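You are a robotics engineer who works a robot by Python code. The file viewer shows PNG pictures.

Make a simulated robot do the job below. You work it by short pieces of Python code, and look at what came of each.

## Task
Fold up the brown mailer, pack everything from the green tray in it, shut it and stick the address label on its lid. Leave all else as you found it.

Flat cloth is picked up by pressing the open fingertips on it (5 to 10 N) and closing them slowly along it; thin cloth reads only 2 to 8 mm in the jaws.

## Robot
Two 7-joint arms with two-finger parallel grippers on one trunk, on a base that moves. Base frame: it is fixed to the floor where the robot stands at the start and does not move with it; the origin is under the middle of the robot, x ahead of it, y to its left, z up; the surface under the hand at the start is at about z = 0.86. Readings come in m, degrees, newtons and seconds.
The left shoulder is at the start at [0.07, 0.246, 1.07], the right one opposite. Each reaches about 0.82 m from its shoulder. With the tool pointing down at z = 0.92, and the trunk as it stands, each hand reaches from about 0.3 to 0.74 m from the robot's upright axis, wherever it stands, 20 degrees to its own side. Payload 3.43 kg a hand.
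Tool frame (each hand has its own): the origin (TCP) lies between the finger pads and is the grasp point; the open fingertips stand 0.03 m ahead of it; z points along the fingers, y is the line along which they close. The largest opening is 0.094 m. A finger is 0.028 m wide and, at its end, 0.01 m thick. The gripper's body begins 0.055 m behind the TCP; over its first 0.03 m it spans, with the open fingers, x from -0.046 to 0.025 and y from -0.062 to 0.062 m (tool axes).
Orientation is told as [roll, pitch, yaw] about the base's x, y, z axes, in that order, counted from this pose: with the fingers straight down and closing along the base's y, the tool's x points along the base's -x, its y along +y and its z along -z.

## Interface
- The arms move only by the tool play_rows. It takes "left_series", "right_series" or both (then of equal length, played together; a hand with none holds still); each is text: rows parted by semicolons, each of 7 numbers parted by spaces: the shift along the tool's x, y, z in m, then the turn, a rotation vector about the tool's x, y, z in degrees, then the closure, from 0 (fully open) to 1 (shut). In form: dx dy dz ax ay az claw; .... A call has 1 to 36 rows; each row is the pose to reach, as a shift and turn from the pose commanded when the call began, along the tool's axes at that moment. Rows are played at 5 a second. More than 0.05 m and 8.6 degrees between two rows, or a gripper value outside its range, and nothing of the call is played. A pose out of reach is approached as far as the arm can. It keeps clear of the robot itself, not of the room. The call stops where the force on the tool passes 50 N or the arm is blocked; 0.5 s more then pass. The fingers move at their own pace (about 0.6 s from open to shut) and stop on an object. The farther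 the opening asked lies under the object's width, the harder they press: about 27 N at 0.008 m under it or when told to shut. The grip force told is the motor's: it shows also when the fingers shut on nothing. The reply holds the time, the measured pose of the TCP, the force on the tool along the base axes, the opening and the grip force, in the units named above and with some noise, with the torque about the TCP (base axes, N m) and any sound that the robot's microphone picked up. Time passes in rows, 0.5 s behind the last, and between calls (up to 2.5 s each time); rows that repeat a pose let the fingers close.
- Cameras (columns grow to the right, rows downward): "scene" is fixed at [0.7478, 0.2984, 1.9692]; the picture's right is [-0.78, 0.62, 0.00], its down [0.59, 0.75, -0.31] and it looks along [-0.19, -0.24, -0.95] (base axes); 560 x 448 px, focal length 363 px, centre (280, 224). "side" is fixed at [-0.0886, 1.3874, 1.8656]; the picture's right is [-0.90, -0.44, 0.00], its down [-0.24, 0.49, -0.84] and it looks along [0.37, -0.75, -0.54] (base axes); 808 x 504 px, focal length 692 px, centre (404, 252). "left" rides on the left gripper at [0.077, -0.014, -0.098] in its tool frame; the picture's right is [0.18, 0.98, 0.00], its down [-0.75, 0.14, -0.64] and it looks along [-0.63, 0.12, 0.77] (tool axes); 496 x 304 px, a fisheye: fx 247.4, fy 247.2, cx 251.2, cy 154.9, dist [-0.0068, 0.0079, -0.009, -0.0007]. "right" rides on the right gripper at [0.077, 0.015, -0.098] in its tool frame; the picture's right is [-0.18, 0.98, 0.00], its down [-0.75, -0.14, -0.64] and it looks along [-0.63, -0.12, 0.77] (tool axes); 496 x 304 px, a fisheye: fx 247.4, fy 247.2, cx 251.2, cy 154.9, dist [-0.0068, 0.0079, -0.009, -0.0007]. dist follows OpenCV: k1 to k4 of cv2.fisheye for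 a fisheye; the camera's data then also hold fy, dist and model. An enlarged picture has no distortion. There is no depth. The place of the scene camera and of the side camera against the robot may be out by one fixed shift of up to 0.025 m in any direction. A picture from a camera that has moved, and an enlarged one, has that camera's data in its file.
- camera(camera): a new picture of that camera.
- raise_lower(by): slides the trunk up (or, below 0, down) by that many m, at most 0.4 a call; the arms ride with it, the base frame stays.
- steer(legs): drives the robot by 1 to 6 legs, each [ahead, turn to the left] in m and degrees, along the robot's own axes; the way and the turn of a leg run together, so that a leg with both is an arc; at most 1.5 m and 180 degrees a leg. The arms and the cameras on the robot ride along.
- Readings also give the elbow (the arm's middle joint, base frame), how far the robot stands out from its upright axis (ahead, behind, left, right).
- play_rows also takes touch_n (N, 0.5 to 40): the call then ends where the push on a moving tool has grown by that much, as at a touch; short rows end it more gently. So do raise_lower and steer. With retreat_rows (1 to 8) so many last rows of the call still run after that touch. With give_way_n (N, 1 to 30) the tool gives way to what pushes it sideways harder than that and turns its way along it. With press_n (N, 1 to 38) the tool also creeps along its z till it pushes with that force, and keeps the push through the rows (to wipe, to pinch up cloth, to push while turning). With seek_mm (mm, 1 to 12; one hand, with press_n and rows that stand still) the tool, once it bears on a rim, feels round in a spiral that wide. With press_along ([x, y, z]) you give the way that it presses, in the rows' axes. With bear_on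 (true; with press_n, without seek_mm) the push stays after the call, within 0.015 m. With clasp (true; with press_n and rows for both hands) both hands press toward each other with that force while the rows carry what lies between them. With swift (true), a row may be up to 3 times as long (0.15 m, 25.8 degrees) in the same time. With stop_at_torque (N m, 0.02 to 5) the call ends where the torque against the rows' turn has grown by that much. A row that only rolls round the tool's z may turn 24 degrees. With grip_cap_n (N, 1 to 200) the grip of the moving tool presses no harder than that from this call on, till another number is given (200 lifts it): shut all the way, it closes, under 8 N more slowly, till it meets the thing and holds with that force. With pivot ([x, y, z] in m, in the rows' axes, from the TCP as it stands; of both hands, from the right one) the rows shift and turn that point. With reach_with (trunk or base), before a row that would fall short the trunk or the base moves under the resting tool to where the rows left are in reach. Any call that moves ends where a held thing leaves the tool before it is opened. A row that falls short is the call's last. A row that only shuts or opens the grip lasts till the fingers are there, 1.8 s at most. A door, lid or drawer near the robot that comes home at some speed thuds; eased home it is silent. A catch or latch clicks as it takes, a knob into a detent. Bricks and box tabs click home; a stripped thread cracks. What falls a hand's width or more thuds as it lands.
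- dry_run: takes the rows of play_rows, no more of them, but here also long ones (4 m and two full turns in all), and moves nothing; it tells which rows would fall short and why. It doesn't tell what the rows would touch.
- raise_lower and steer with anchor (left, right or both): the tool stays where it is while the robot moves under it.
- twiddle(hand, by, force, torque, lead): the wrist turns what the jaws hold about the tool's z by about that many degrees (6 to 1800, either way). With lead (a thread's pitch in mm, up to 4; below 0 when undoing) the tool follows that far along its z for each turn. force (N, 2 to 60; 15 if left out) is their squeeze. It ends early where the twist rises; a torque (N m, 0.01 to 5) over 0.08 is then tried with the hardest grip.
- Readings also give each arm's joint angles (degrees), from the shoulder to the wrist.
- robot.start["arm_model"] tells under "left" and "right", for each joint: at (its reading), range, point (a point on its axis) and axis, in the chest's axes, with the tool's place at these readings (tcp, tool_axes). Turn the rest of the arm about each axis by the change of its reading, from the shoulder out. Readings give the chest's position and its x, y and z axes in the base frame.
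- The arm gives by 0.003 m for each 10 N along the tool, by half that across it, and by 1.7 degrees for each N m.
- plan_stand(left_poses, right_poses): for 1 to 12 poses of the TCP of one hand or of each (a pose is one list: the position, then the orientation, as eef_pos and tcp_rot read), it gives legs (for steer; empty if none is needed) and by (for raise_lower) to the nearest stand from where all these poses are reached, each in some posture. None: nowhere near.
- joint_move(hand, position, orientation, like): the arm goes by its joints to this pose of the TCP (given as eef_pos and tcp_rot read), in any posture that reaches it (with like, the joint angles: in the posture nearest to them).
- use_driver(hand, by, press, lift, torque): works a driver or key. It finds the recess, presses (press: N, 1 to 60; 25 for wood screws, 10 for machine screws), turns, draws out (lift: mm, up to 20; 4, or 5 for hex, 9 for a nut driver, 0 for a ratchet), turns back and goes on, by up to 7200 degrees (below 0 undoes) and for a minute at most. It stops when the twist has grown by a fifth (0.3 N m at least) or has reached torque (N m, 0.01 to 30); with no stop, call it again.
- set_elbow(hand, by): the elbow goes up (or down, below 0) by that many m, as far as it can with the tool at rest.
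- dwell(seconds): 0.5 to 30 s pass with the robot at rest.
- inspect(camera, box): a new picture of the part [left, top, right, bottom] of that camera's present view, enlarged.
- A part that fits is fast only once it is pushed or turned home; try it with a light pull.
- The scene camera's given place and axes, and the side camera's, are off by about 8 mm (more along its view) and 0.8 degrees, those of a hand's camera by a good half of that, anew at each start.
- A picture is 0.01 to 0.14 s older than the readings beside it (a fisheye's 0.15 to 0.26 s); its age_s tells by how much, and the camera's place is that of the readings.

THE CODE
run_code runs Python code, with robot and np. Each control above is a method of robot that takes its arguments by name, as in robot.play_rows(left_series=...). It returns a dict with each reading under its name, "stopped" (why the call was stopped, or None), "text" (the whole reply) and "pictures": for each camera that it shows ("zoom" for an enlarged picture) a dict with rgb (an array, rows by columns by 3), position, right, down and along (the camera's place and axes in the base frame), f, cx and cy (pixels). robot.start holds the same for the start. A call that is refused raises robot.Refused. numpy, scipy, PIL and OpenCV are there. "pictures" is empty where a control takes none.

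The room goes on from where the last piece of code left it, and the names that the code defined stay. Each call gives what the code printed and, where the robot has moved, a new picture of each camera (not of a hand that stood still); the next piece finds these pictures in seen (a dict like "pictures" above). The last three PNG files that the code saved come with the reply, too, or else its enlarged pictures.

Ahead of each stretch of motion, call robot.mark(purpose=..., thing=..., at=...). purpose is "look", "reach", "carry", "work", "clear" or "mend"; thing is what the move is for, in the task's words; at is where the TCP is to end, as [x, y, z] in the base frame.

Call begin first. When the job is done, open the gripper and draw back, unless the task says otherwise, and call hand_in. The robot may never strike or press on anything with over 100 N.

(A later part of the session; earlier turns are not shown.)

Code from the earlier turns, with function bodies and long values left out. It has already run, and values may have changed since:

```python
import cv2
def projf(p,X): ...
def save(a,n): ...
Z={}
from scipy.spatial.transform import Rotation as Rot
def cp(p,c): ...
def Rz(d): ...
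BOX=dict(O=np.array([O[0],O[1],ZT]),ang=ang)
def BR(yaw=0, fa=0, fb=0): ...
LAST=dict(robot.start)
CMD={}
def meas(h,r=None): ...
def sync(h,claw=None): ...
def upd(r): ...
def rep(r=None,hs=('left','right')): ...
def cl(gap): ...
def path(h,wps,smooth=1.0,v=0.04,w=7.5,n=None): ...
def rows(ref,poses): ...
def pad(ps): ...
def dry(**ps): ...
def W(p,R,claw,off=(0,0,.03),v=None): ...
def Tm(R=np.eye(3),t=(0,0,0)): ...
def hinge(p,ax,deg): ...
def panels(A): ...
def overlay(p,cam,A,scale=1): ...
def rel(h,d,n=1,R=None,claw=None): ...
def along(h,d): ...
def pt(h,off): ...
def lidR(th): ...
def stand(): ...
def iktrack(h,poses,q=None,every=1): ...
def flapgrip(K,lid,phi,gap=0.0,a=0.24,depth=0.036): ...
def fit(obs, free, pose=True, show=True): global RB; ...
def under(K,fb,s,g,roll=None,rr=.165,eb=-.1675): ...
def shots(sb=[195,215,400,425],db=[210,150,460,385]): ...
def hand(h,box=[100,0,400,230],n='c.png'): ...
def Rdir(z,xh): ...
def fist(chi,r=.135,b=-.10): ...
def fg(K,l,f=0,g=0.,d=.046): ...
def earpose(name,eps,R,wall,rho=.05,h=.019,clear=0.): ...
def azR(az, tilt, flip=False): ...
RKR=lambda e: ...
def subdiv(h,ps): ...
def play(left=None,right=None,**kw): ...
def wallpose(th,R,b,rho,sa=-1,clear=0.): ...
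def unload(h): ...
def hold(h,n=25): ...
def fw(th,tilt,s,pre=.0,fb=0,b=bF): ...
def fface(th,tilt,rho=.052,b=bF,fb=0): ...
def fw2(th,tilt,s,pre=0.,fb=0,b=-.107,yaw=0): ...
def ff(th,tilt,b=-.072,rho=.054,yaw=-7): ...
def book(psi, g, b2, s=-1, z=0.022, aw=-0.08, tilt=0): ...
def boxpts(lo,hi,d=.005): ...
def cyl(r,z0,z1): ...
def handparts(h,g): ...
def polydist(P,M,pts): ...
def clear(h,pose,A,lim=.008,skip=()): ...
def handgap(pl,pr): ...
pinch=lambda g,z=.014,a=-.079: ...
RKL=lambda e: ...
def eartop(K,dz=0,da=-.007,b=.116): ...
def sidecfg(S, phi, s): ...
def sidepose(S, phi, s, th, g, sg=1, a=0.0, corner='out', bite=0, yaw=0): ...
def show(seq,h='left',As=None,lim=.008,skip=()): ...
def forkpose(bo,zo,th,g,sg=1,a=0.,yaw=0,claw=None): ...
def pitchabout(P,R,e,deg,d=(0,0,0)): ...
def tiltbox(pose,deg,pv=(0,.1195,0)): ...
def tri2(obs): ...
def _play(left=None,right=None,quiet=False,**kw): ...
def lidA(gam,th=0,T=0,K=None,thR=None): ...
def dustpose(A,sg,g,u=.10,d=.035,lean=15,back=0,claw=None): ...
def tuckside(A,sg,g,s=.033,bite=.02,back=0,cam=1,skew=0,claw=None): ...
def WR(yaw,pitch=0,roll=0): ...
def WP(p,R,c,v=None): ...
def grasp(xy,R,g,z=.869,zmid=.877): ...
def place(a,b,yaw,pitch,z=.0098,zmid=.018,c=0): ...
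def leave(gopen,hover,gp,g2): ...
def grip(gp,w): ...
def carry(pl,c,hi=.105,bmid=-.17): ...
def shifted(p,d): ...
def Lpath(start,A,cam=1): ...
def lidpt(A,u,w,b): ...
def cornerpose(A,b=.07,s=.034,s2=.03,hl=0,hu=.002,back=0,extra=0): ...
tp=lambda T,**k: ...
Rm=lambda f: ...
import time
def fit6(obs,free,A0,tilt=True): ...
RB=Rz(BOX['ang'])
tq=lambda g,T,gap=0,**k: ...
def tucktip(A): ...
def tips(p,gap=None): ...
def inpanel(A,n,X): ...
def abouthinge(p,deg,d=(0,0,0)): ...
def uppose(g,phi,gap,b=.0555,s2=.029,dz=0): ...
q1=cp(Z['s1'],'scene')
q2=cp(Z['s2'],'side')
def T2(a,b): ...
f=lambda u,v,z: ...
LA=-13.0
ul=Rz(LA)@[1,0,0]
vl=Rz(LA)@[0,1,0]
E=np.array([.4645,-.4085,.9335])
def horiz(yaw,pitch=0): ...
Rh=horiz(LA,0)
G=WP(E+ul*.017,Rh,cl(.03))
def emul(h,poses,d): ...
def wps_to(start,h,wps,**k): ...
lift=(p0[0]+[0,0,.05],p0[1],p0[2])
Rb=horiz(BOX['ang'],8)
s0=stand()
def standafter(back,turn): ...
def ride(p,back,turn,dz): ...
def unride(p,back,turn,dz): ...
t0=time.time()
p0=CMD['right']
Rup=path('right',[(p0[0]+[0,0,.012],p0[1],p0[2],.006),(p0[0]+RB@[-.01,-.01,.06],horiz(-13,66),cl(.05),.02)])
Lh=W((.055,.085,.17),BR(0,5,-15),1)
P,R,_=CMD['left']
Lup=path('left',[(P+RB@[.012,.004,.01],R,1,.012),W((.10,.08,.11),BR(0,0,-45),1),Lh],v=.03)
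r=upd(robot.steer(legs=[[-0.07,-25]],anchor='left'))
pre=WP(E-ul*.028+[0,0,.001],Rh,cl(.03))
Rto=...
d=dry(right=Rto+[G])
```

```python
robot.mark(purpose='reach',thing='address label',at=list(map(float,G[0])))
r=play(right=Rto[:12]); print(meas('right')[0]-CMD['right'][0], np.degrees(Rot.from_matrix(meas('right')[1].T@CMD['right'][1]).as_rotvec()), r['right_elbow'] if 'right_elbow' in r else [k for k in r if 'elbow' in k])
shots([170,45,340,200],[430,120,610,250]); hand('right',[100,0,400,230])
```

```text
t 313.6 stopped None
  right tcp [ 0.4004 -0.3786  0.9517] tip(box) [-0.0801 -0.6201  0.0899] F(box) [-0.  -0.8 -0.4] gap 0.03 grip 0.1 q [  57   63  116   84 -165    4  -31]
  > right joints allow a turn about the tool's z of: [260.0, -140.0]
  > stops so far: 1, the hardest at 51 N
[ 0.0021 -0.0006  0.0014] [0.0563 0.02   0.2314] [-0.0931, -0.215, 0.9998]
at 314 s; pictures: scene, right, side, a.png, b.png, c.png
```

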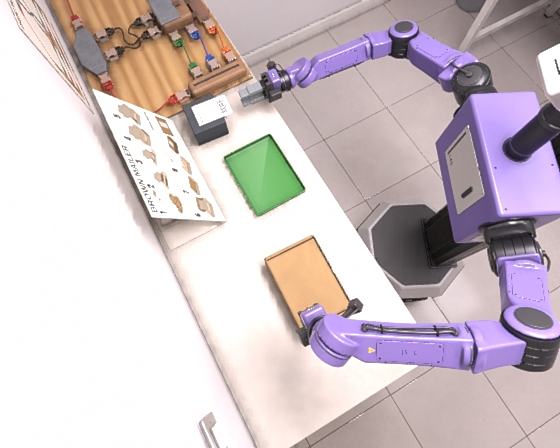

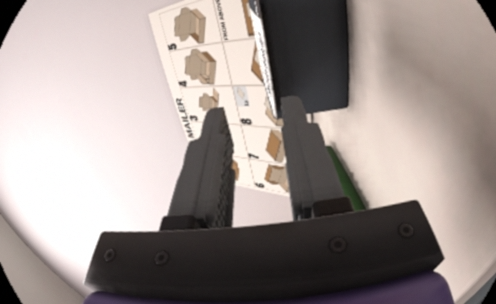

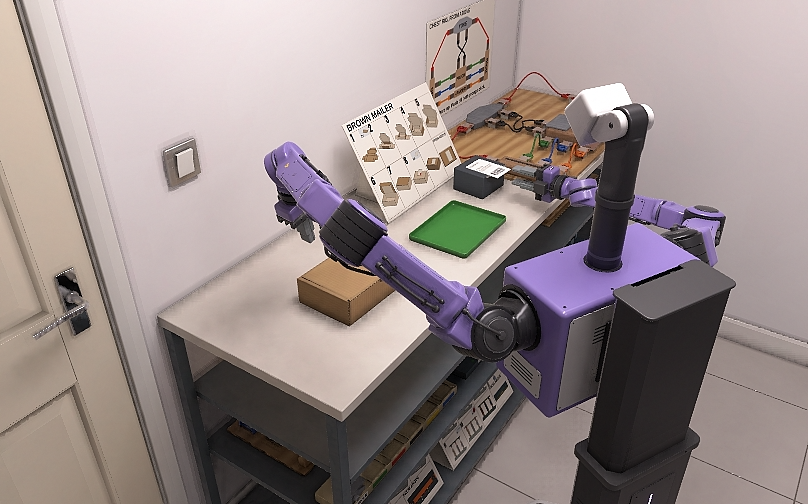

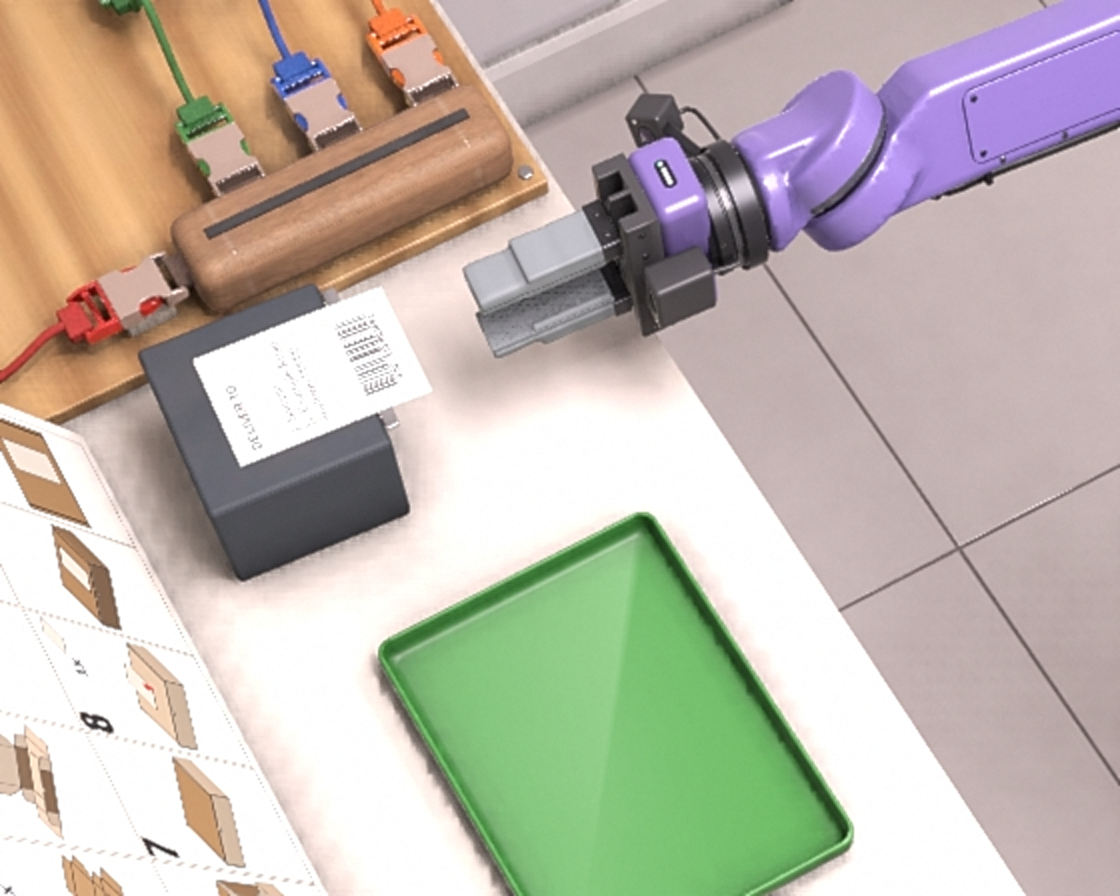

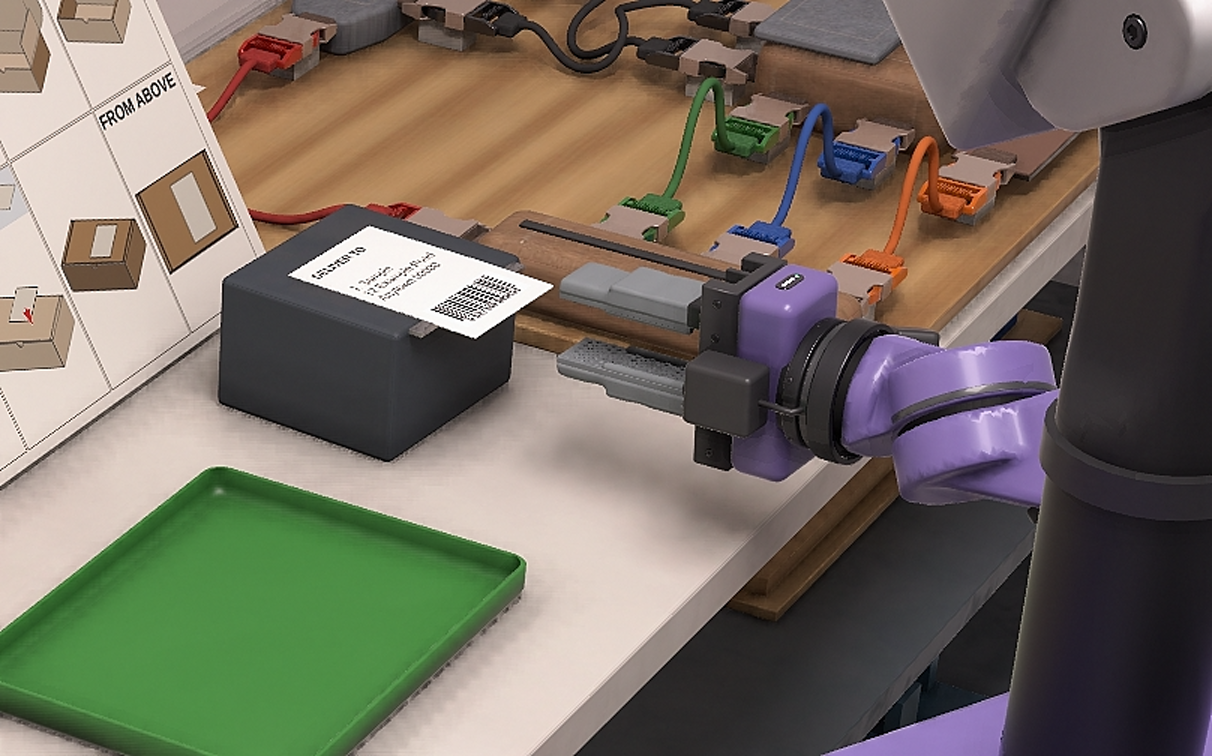

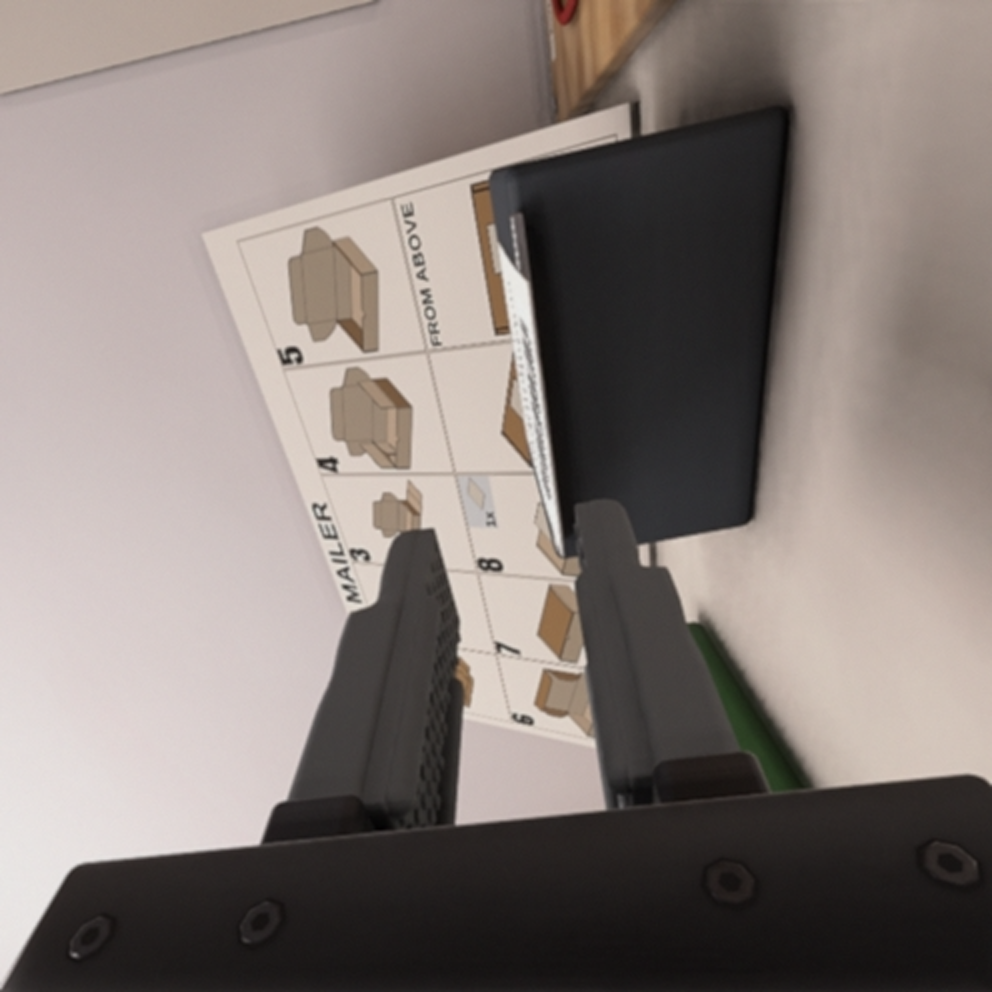

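```python
qr=cp(Z['r'],'right')
for nm,a,b,c in (('NL',(851,415),(763,418),(562,556)),('NR',(738,187),(935,303),(527,280))):
    print(nm,tri2([(q1,(a[0]+.5)/2,(a[1]+.5)/2),(q2,(b[0]+.5)/1.5,(b[1]+.5)/1.5),(qr,(c[0]+.5)/2,(c[1]+.5)/2)]))
im=cv2.resize(Z['r']['rgb'],None,fx=2,fy=2,interpolation=cv2.INTER_CUBIC)
def labC(E,u=None,v=None):
    u=ul if u is None else u; v=vl if v is None else v
    return np.array([E+v*.038,E-v*.038,E-v*.038+u*.114,E+v*.038+u*.114])
for X in labC(E):
    uv=projf(qr,X)*2; cv2.circle(im,(int(uv[0]),int(uv[1])),3,(255,0,0),1)
P,R=meas('right')
for s in (1,-1):
    for x in (.014,-.014):
        uv=projf(qr,P+R@[x,s*.015,.03])*2; cv2.circle(im,(int(uv[0]),int(uv[1])),3,(0,255,0),1)
save(im,'c.png')
# fingertip as seen by the fixed cameras vs. readings
qa=cp(Z['a'],'scene'); qb=cp(Z['b'],'side')
X=P+R@[-.014,.015,.03]; print('lower left tip',X,projf(qa,X)*2,projf(qb,X)*1.5)
```

```text
NL (array([ 0.4728, -0.3716,  0.9328]), [np.float64(0.3), np.float64(0.8), np.float64(0.6)])
NR (array([ 0.4559, -0.4459,  0.9327]), [np.float64(0.1), np.float64(0.4), np.float64(0.3)])
lower left tip [ 0.4319 -0.3719  0.9349] [489.5897 349.4155] [553.4433 349.0102]
at 314 s; pictures: c.png
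```

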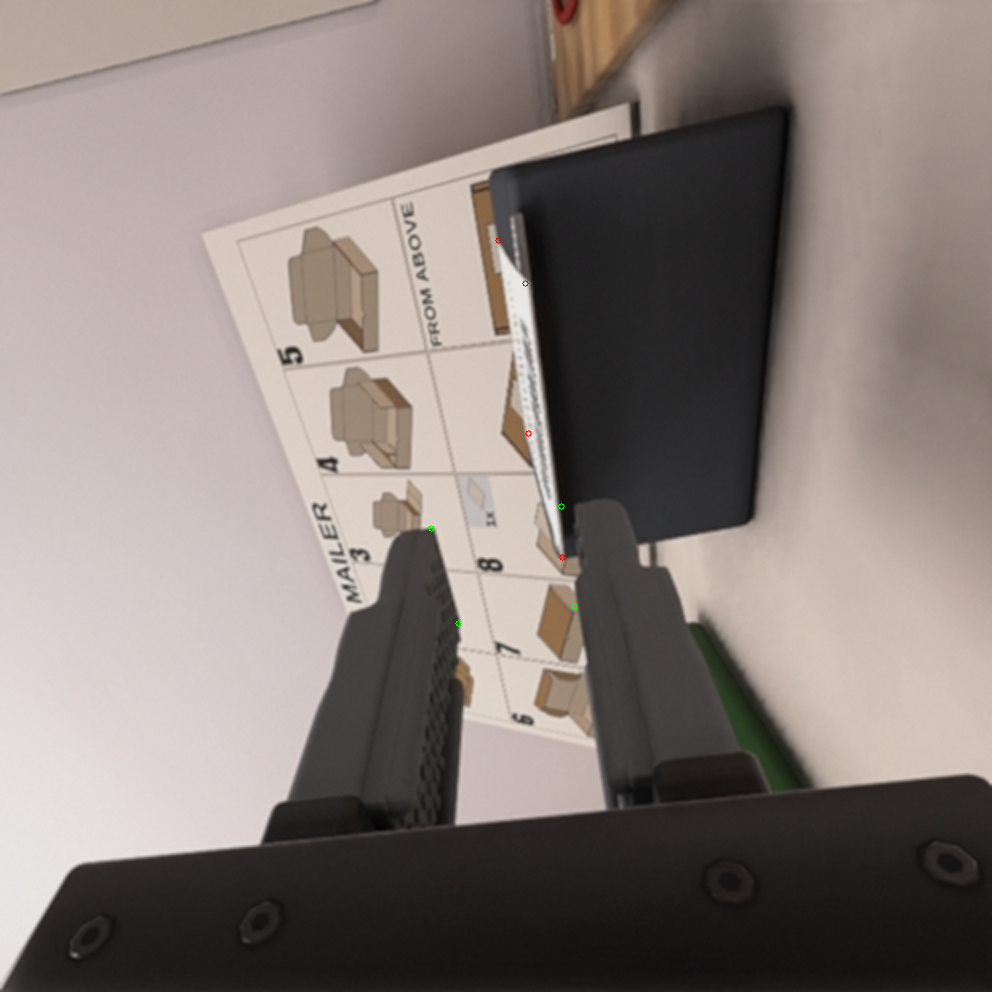

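```python
sync('right')
E=np.array([.4644,-.4088,.9342])
G=WP(E+ul*.017,Rh,cl(.02))
seq=path('right',[WP(E-ul*.018+[0,0,.002],horiz(LA,.5),cl(.024),v=.018),WP(E-ul*.003,Rh,cl(.02),v=.012),G+(.009,)])
for p in seq: print((p[0]+p[1]@[0,0,.03]).round(4),round(.094*(1-p[2]),4))
gs=[.026,.026,.02,.02,.02,.02,.02,.02][:len(seq)]
seq=[(p[0],p[1],cl(g)) for p,g in zip(seq,gs)]
d=dry(right=seq)
if 'every row' in d['text']:
    r=play(right=seq); err=meas('right')[0]-G[0]; print('err',Rz(LA).T@err)
    if np.abs(Rz(LA).T@err)[[0,2]].max()<.0025 and np.linalg.norm(r['right_ft_force'])<3:
        r=play(right=[(G[0],G[1],1)]*2)
    shots([180,65,280,150],[445,140,565,220]); hand('right',[160,0,360,200])
```

```text
[ 0.4384 -0.3954  0.9429] 0.0269
[ 0.4477 -0.4026  0.9379] 0.0238
[ 0.457  -0.407   0.9351] 0.0211
[ 0.4656 -0.4091  0.9343] 0.02
[ 0.4734 -0.4109  0.9342] 0.02
[ 0.481  -0.4126  0.9342] 0.02
dry n 6 every row is in reach
t 315.4 stopped None
  right tcp [ 0.4513 -0.4045  0.9337] tip(box) [-0.0251 -0.6352  0.0735] F(box) [ 1.  -0.7  0.3] gap 0.0204 grip 0.0 q [  66   50  106   64 -154   15  -47]
  > right joints allow a turn about the tool's z of: [250.0, -130.0]
  > stops so far: 1, the hardest at 51 N
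err [-0.0007  0.0012 -0.0005]
t 316.8 stopped None
  right tcp [ 0.4515 -0.4054  0.9348] tip(box) [-0.0247 -0.6361  0.075 ] F(box) [ 1.8 -1.   2.6] gap 0.0002 grip 26.0 q [  65   50  108   64 -154   15  -48]
  > right joints allow a turn about the tool's z of: [250.0, -130.0]
  > stops so far: 1, the hardest at 51 N
at 317 s; pictures: scene, right, side, a.png, b.png, c.png
```

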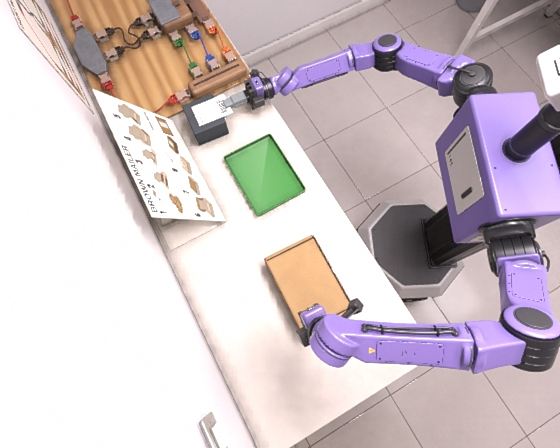

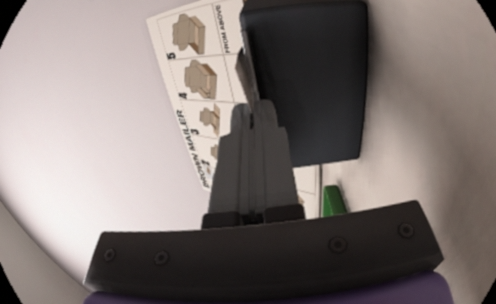

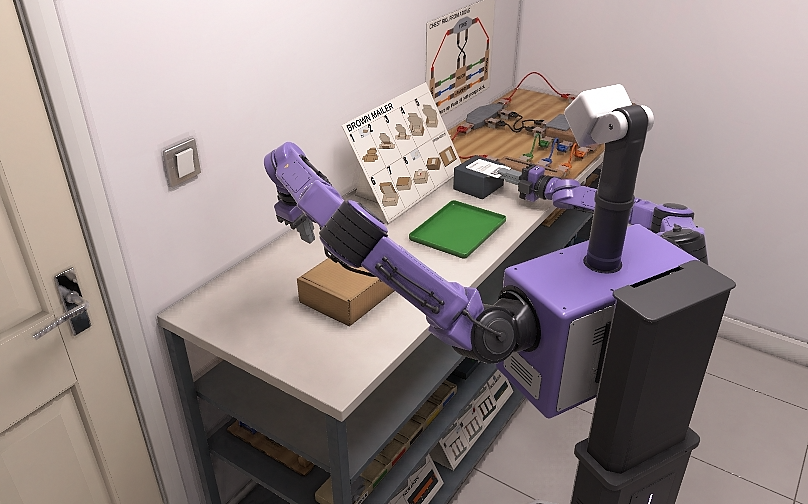

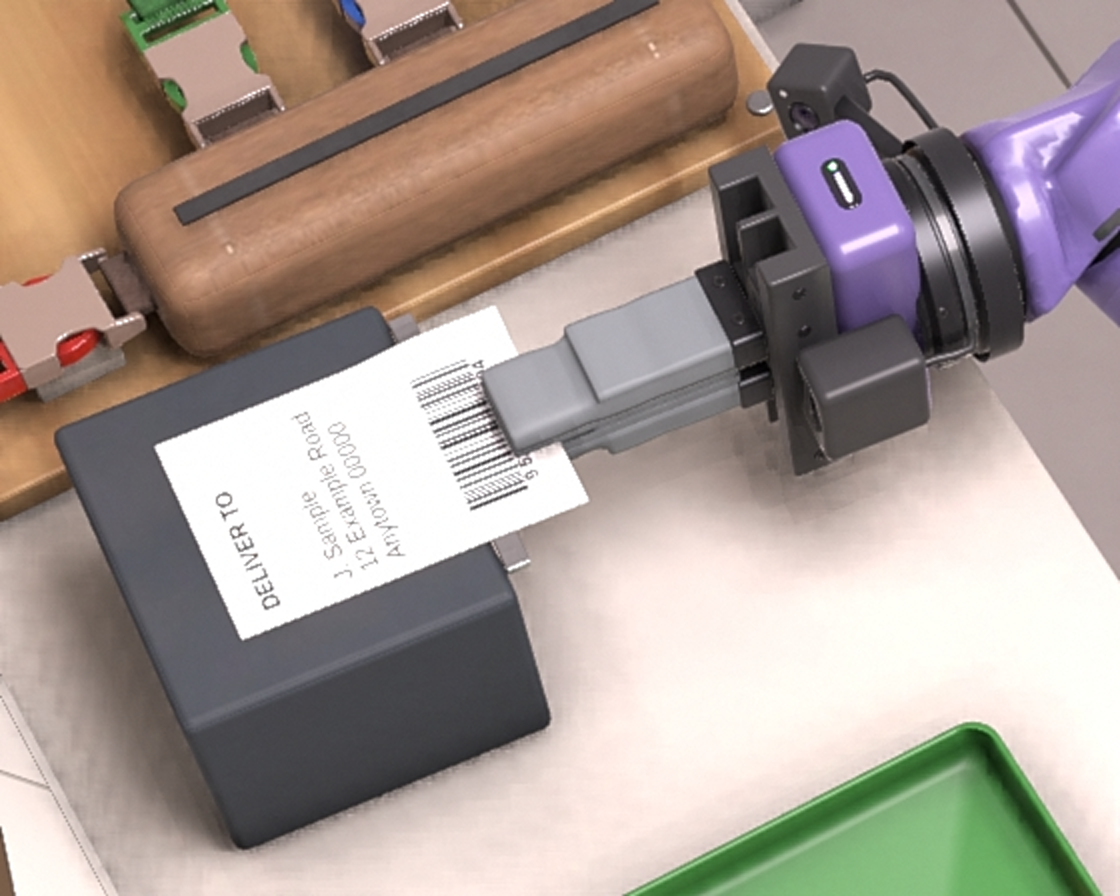

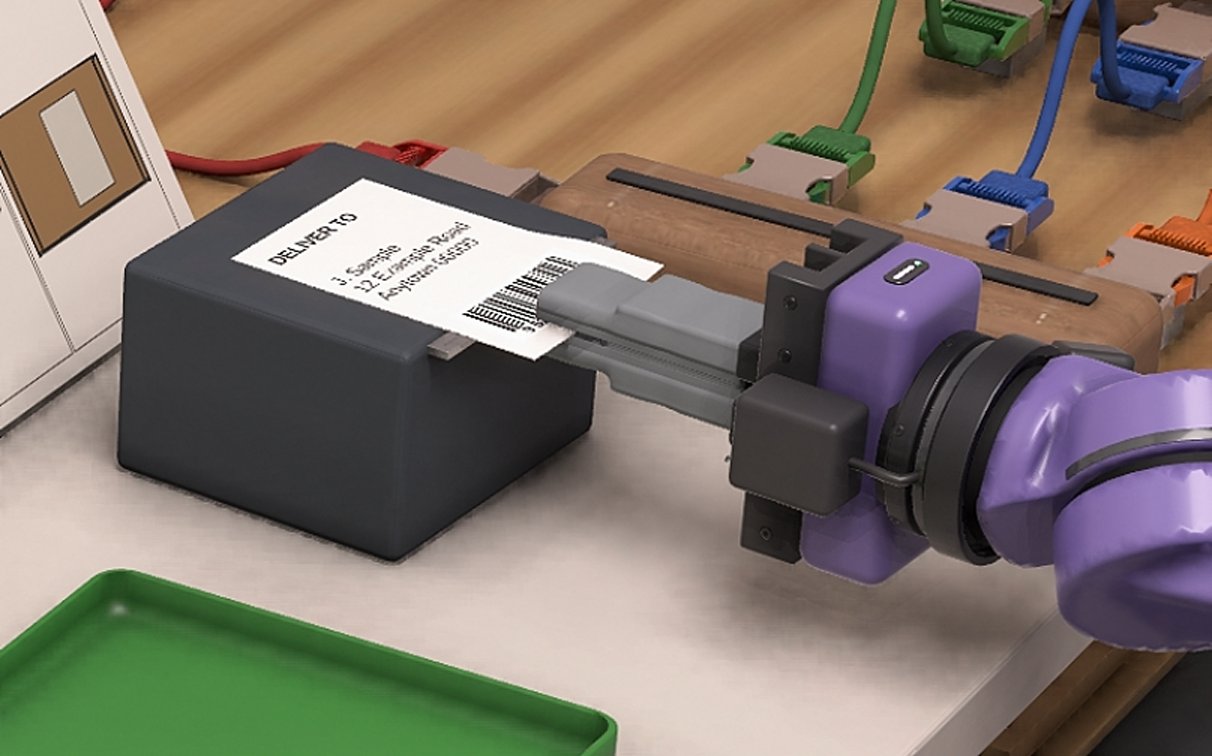

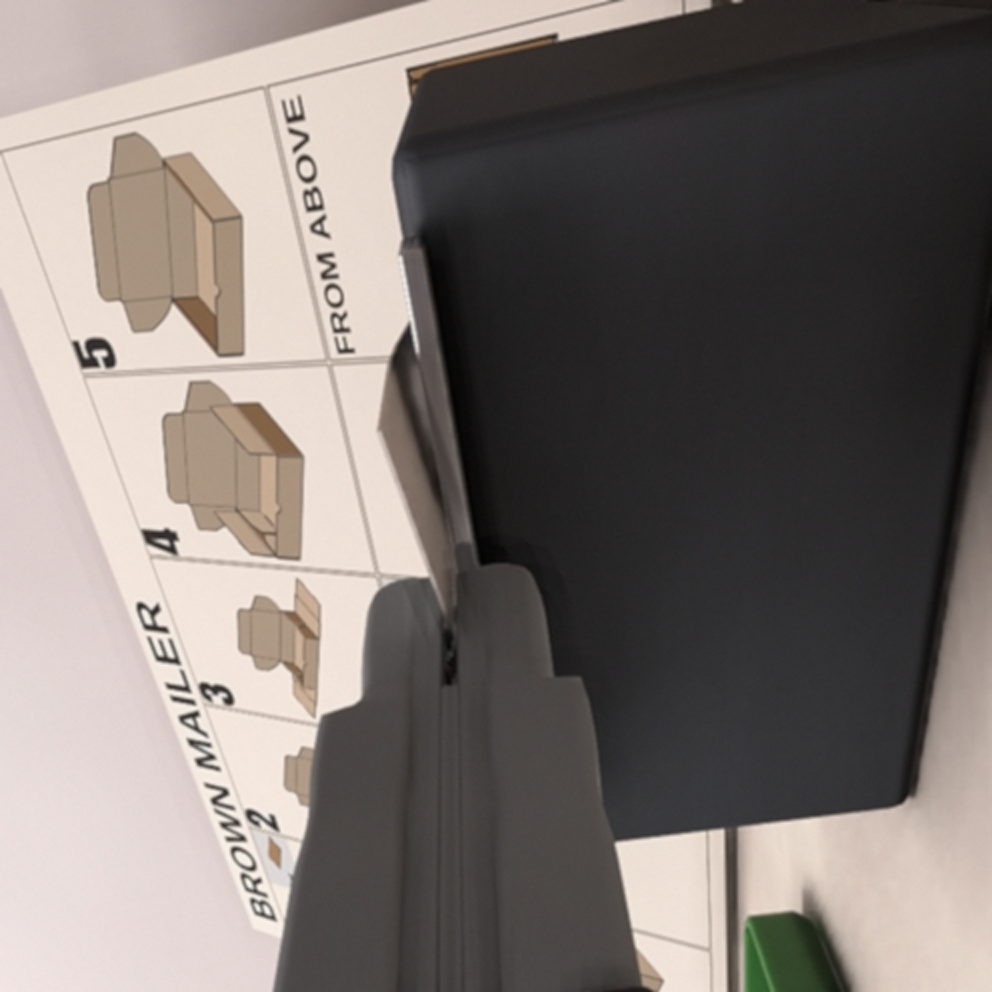

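```python
T0=E+ul*.017
def peel(l,th=40,pitch=None):
    t=np.radians(th); return WP(T0+ul*l*(1-np.cos(t))+[0,0,l*np.sin(t)],horiz(LA,th if pitch is None else pitch),1)
seq=[peel(l,40,p) for l,p in ((.008,4),(.017,10),(.027,17),(.038,24),(.05,30))]
d=dry(right=seq+[peel(.1,40,35)])
if 'every row' in d['text']:
    robot.mark(purpose='work',thing='address label',at=list(map(float,peel(.11,40,35)[0])))
    r=play(right=seq)
    shots([180,55,290,150],[445,130,565,210]); hand('right',[160,0,360,200])
```

```text
dry n 6 every row is in reach
t 318.8 stopped None
  right tcp [ 0.4653 -0.409   0.9798] tip(box) [-0.0144 -0.6367  0.1049] F(box) [-0.2  0.7 -0.2] gap 0.0002 grip 26.1 q [ 121   26   15   57 -147   26    4]
  > right joints allow a turn about the tool's z of: [180.0, -180.0]
  > stops so far: 1, the hardest at 51 N
at 319 s; pictures: scene, right, side, a.png, b.png, c.png
```

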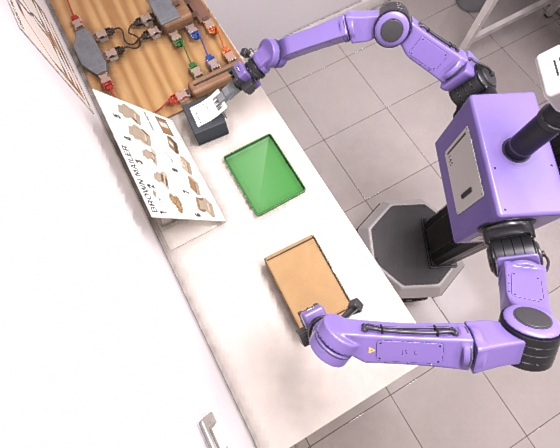

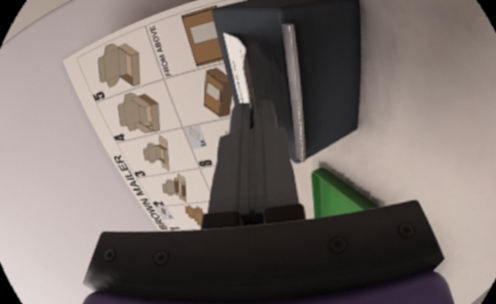

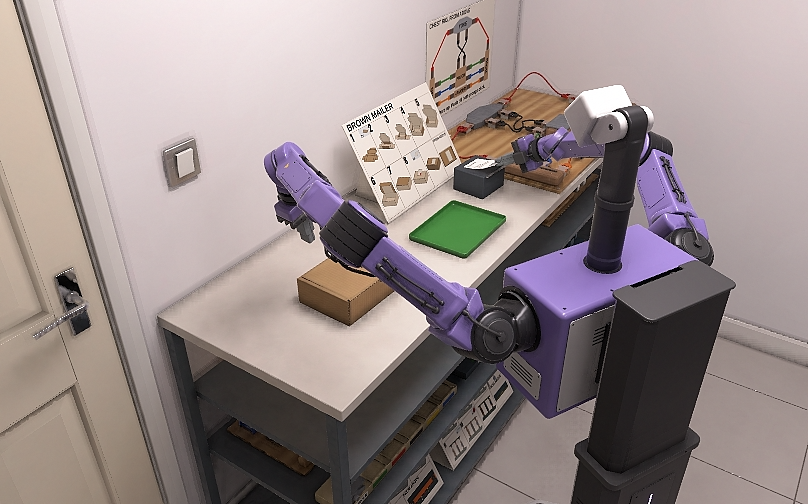

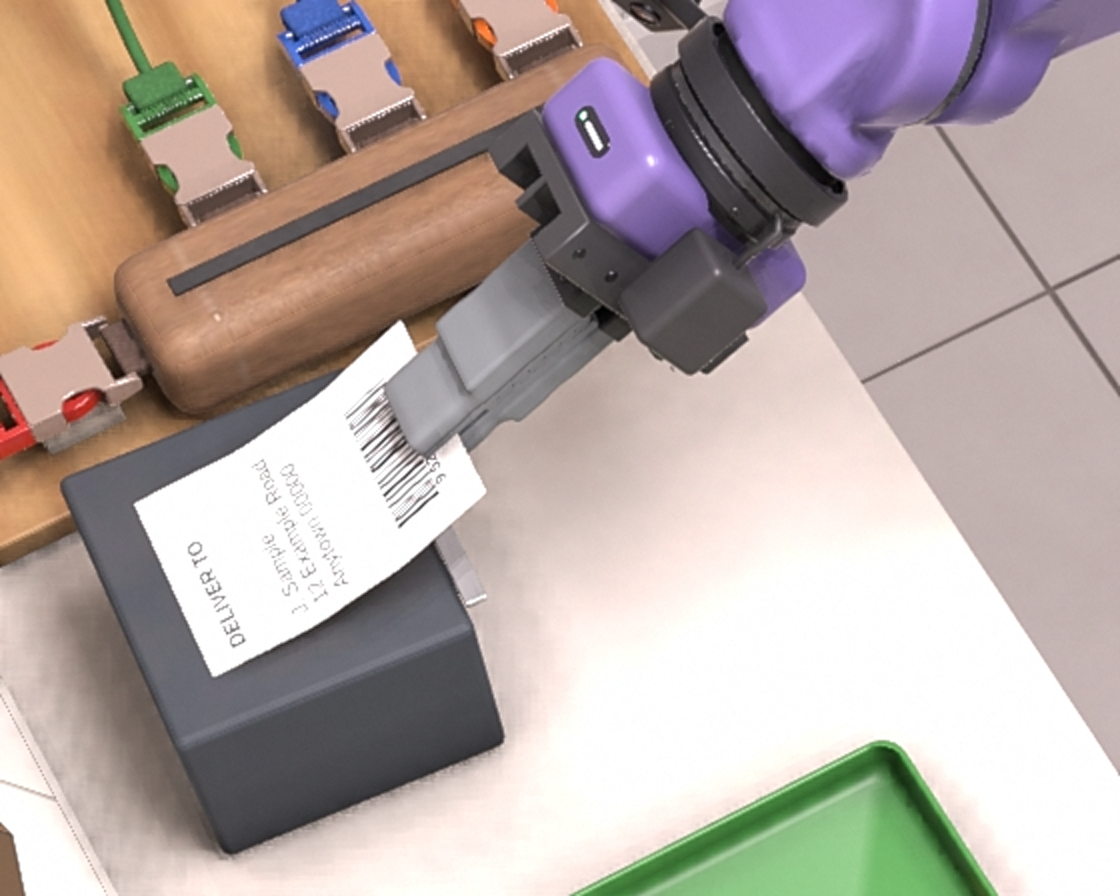

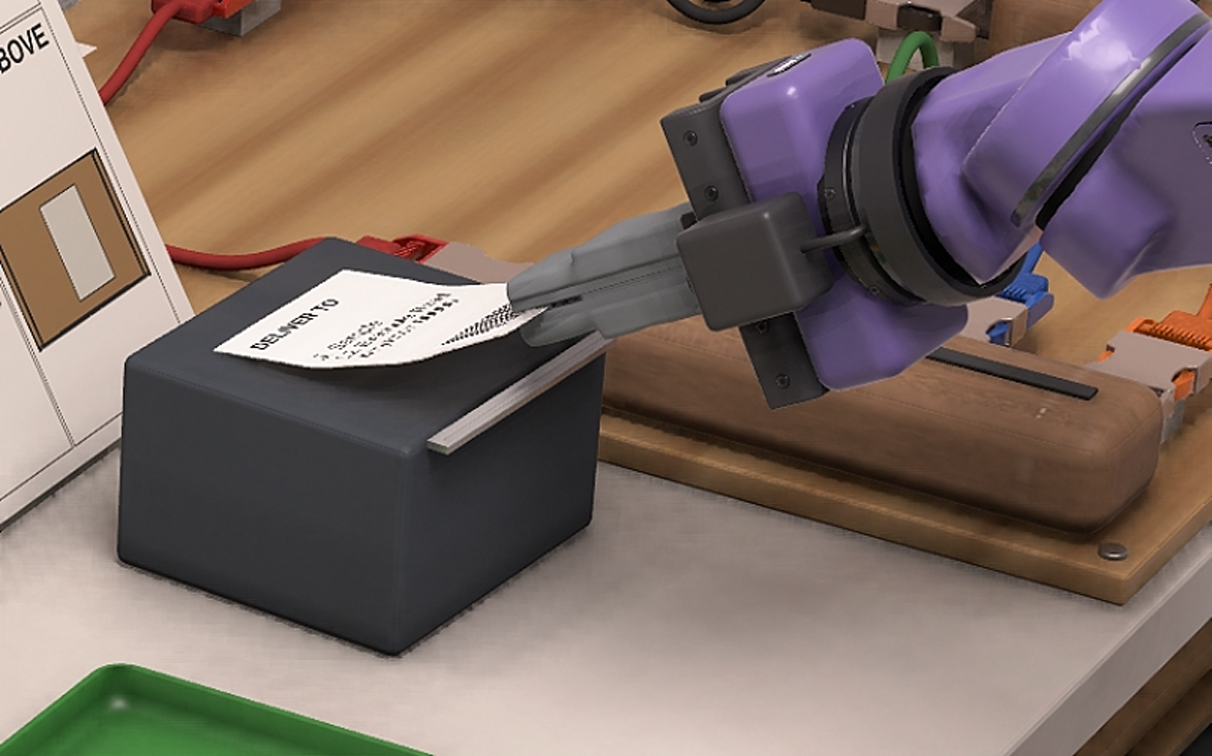

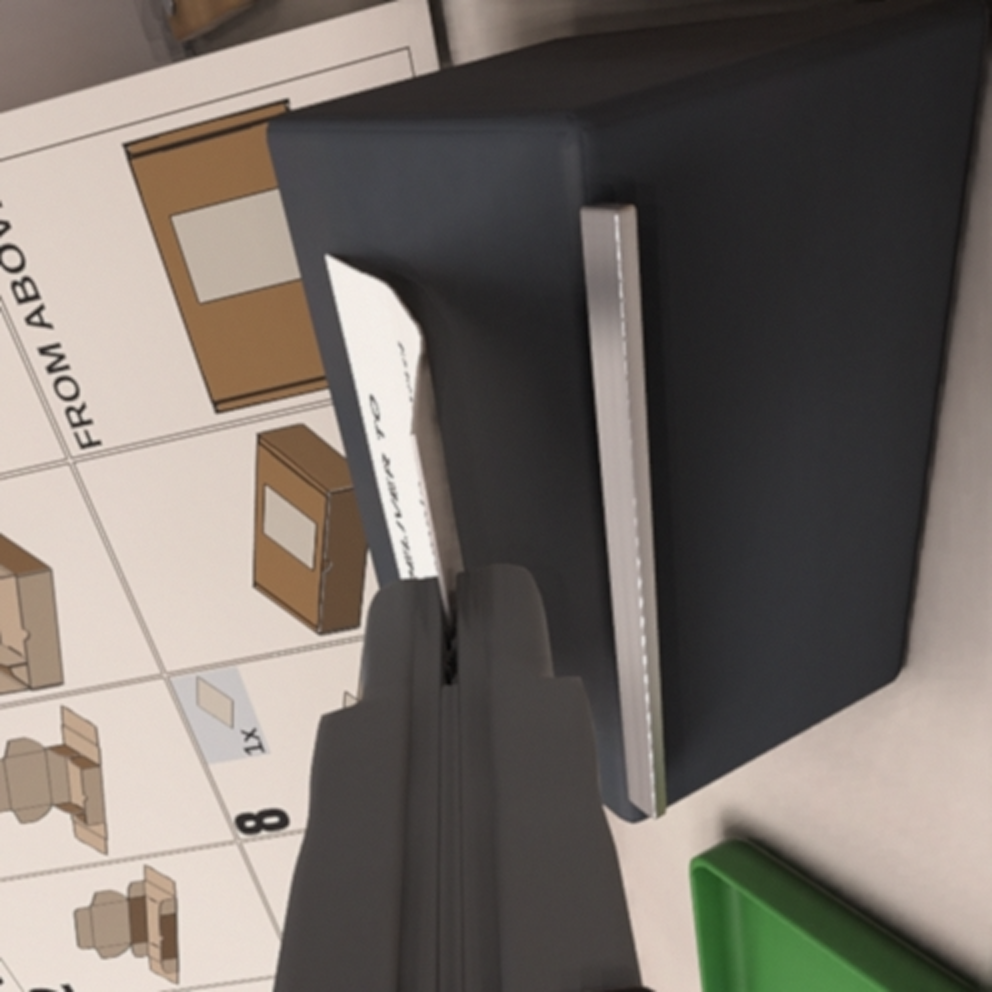

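```python
Rb=horiz(BOX['ang'],28)
seq=path('right',[WP(T0+ul*.012+[0,0,.075],horiz(LA,32),1,v=.018),WP(T0+[0,.03,.125],horiz(LA,30),1,v=.028),WP((.52,-.12,1.06),horiz(-12,29),1),W((-.05,-.07,.19),Rb,1),W((-.045,-.01,.18),Rb,1,v=.025)],v=.04)
for p in seq: print((p[0]+p[1]@[0,0,.03]).round(3))
print('gap',handgap(CMD['left'],seq[-1])); iktrack('right',seq,every=2)
d=dry(right=seq)
d=dry(right=seq[::2]+[W((-.04,0,.12),Rb,1),W((-.04,0,.088),horiz(BOX['ang'],10),1),W((-.10,0,.095),horiz(BOX['ang'],10),1)])
```

```text
[ 0.492 -0.415  0.984]
[ 0.492 -0.414  1.001]
[ 0.489 -0.406  1.021]
[ 0.485 -0.392  1.042]
[ 0.484 -0.367  1.055]
[ 0.488 -0.333  1.059]
[ 0.494 -0.294  1.059]
[ 0.5   -0.256  1.06 ]
[ 0.506 -0.217  1.06 ]
[ 0.511 -0.178  1.06 ]
[ 0.517 -0.14   1.06 ]
[ 0.523 -0.101  1.059]
[ 0.53  -0.063  1.058]
[ 0.536 -0.024  1.056]
[0.543 0.014 1.055]
[0.549 0.052 1.054]
[0.556 0.091 1.052]
[0.562 0.128 1.05 ]
[0.569 0.158 1.048]
[0.575 0.183 1.044]
[0.582 0.206 1.04 ]
gap 0.08336323302147065
0 [ 123   23   11   55 -149   29    8] err 0.0001 elbow [-0.48 -0.47  0.33] wrist [-0.2  -0.63  0.24]
2 [ 128   21    7   58 -150   32   13] err 0.0000 elbow [-0.48 -0.46  0.36] wrist [-0.21 -0.62  0.28]
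4 [ 138   20    7   70 -149   26   14] err 0.0000 elbow [-0.51 -0.44  0.4 ] wrist [-0.22 -0.59  0.31]
6 [ 146   19   11   84 -144   14   17] err 0.0000 elbow [-0.53 -0.42  0.42] wrist [-0.23 -0.51  0.31]
8 [ 151   15   16   95 -138    3   21] err 0.0000 elbow [-0.54 -0.4   0.44] wrist [-0.23 -0.44  0.31]
10 [ 154   10   22  101 -133   -6   27] err 0.0000 elbow [-0.53 -0.37  0.46] wrist [-0.23 -0.36  0.31]
12 [ 156    3   28  104 -126  -13   33] err 0.0001 elbow [-0.53 -0.33  0.47] wrist [-0.24 -0.28  0.3 ]
14 [ 160   -8   33  104 -117  -16   37] err 0.0000 elbow [-0.52 -0.27  0.47] wrist [-0.24 -0.2   0.3 ]
16 [ 166  -22   37  100 -103  -14   36] err 0.0001 elbow [-0.53 -0.19  0.46] wrist [-0.24 -0.13  0.3 ]
18 [161 -23  47  93 -87 -27  25] err 0.0001 elbow [-0.51 -0.19  0.45] wrist [-0.24 -0.06  0.29]
20 [150 -23  55  86 -86 -42  24] err 0.0002 elbow [-0.47 -0.21  0.43] wrist [-0.24 -0.01  0.28]
dry n 21 right hand would fall short: row 21 (row 21: the arm would meet the robot's body; short by 0.021 m and 0.0 degrees; another posture of the arm reaches the last pose; with reach_with the robot looks for a place from which the rows are in reach)
dry n 14 right hand would fall short: row 11 (row 11: the arm would meet the robot's body; short by 0.009 m and 0.0 degrees; another posture of the arm reaches the last pose; with reach_with the robot looks for a place from which the rows are in reach)
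at 319 s; pictures: scene, side
```

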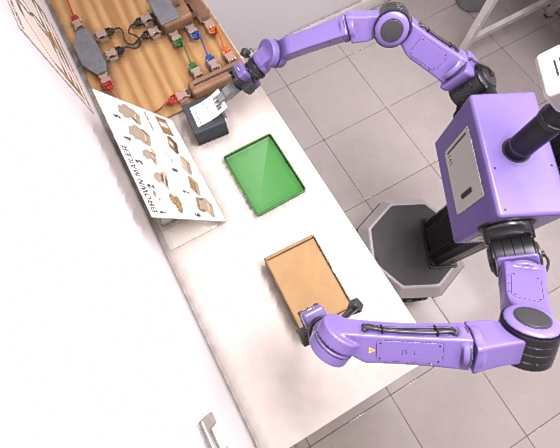

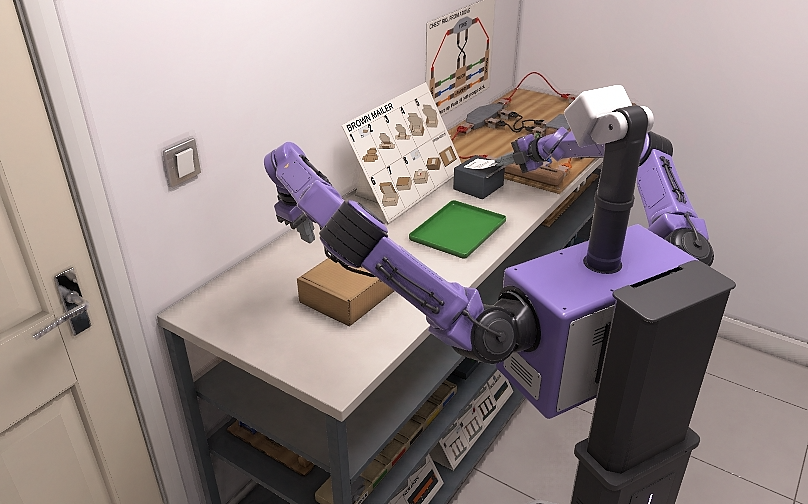

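```python
seq=path('right',[WP(T0+ul*.012+[0,0,.075],horiz(LA,32),1,v=.018),WP(T0+[0,.03,.112],horiz(LA,28),1,v=.025),WP((.495,-.30,1.045),horiz(-12,24),1,v=.03)])
for p in seq: print((p[0]+p[1]@[0,0,.03]).round(3))
d=dry(right=seq)
if 'every row' in d['text']:
    robot.mark(purpose='carry',thing='address label',at=list(map(float,W((-.04,0,.088),horiz(BOX['ang'],10),1)[0])))
    r=play(right=seq)
    shots([180,60,300,170],[435,115,565,215]); hand('right',[130,0,390,220])
```

```text
[ 0.492 -0.415  0.982]
[ 0.492 -0.414  0.998]
[ 0.49  -0.408  1.014]
[ 0.486 -0.396  1.03 ]
[ 0.484 -0.377  1.041]
[ 0.486 -0.353  1.046]
[ 0.49  -0.327  1.045]
[ 0.495 -0.3    1.045]
dry n 8 every row is in reach
t 321.0 stopped None
  right tcp [ 0.4668 -0.2912  1.0562] tip(box) [-0.0344 -0.5205  0.184 ] F(box) [0.1 0.3 0.3] gap 0.0002 grip 25.9 q [ 141   31   22   88 -129    4   -6]
  > right joints allow a turn about the tool's z of: [200.0, -200.0]
  > stops so far: 1, the hardest at 51 N
at 321 s; pictures: scene, right, side, a.png, b.png, c.png
```

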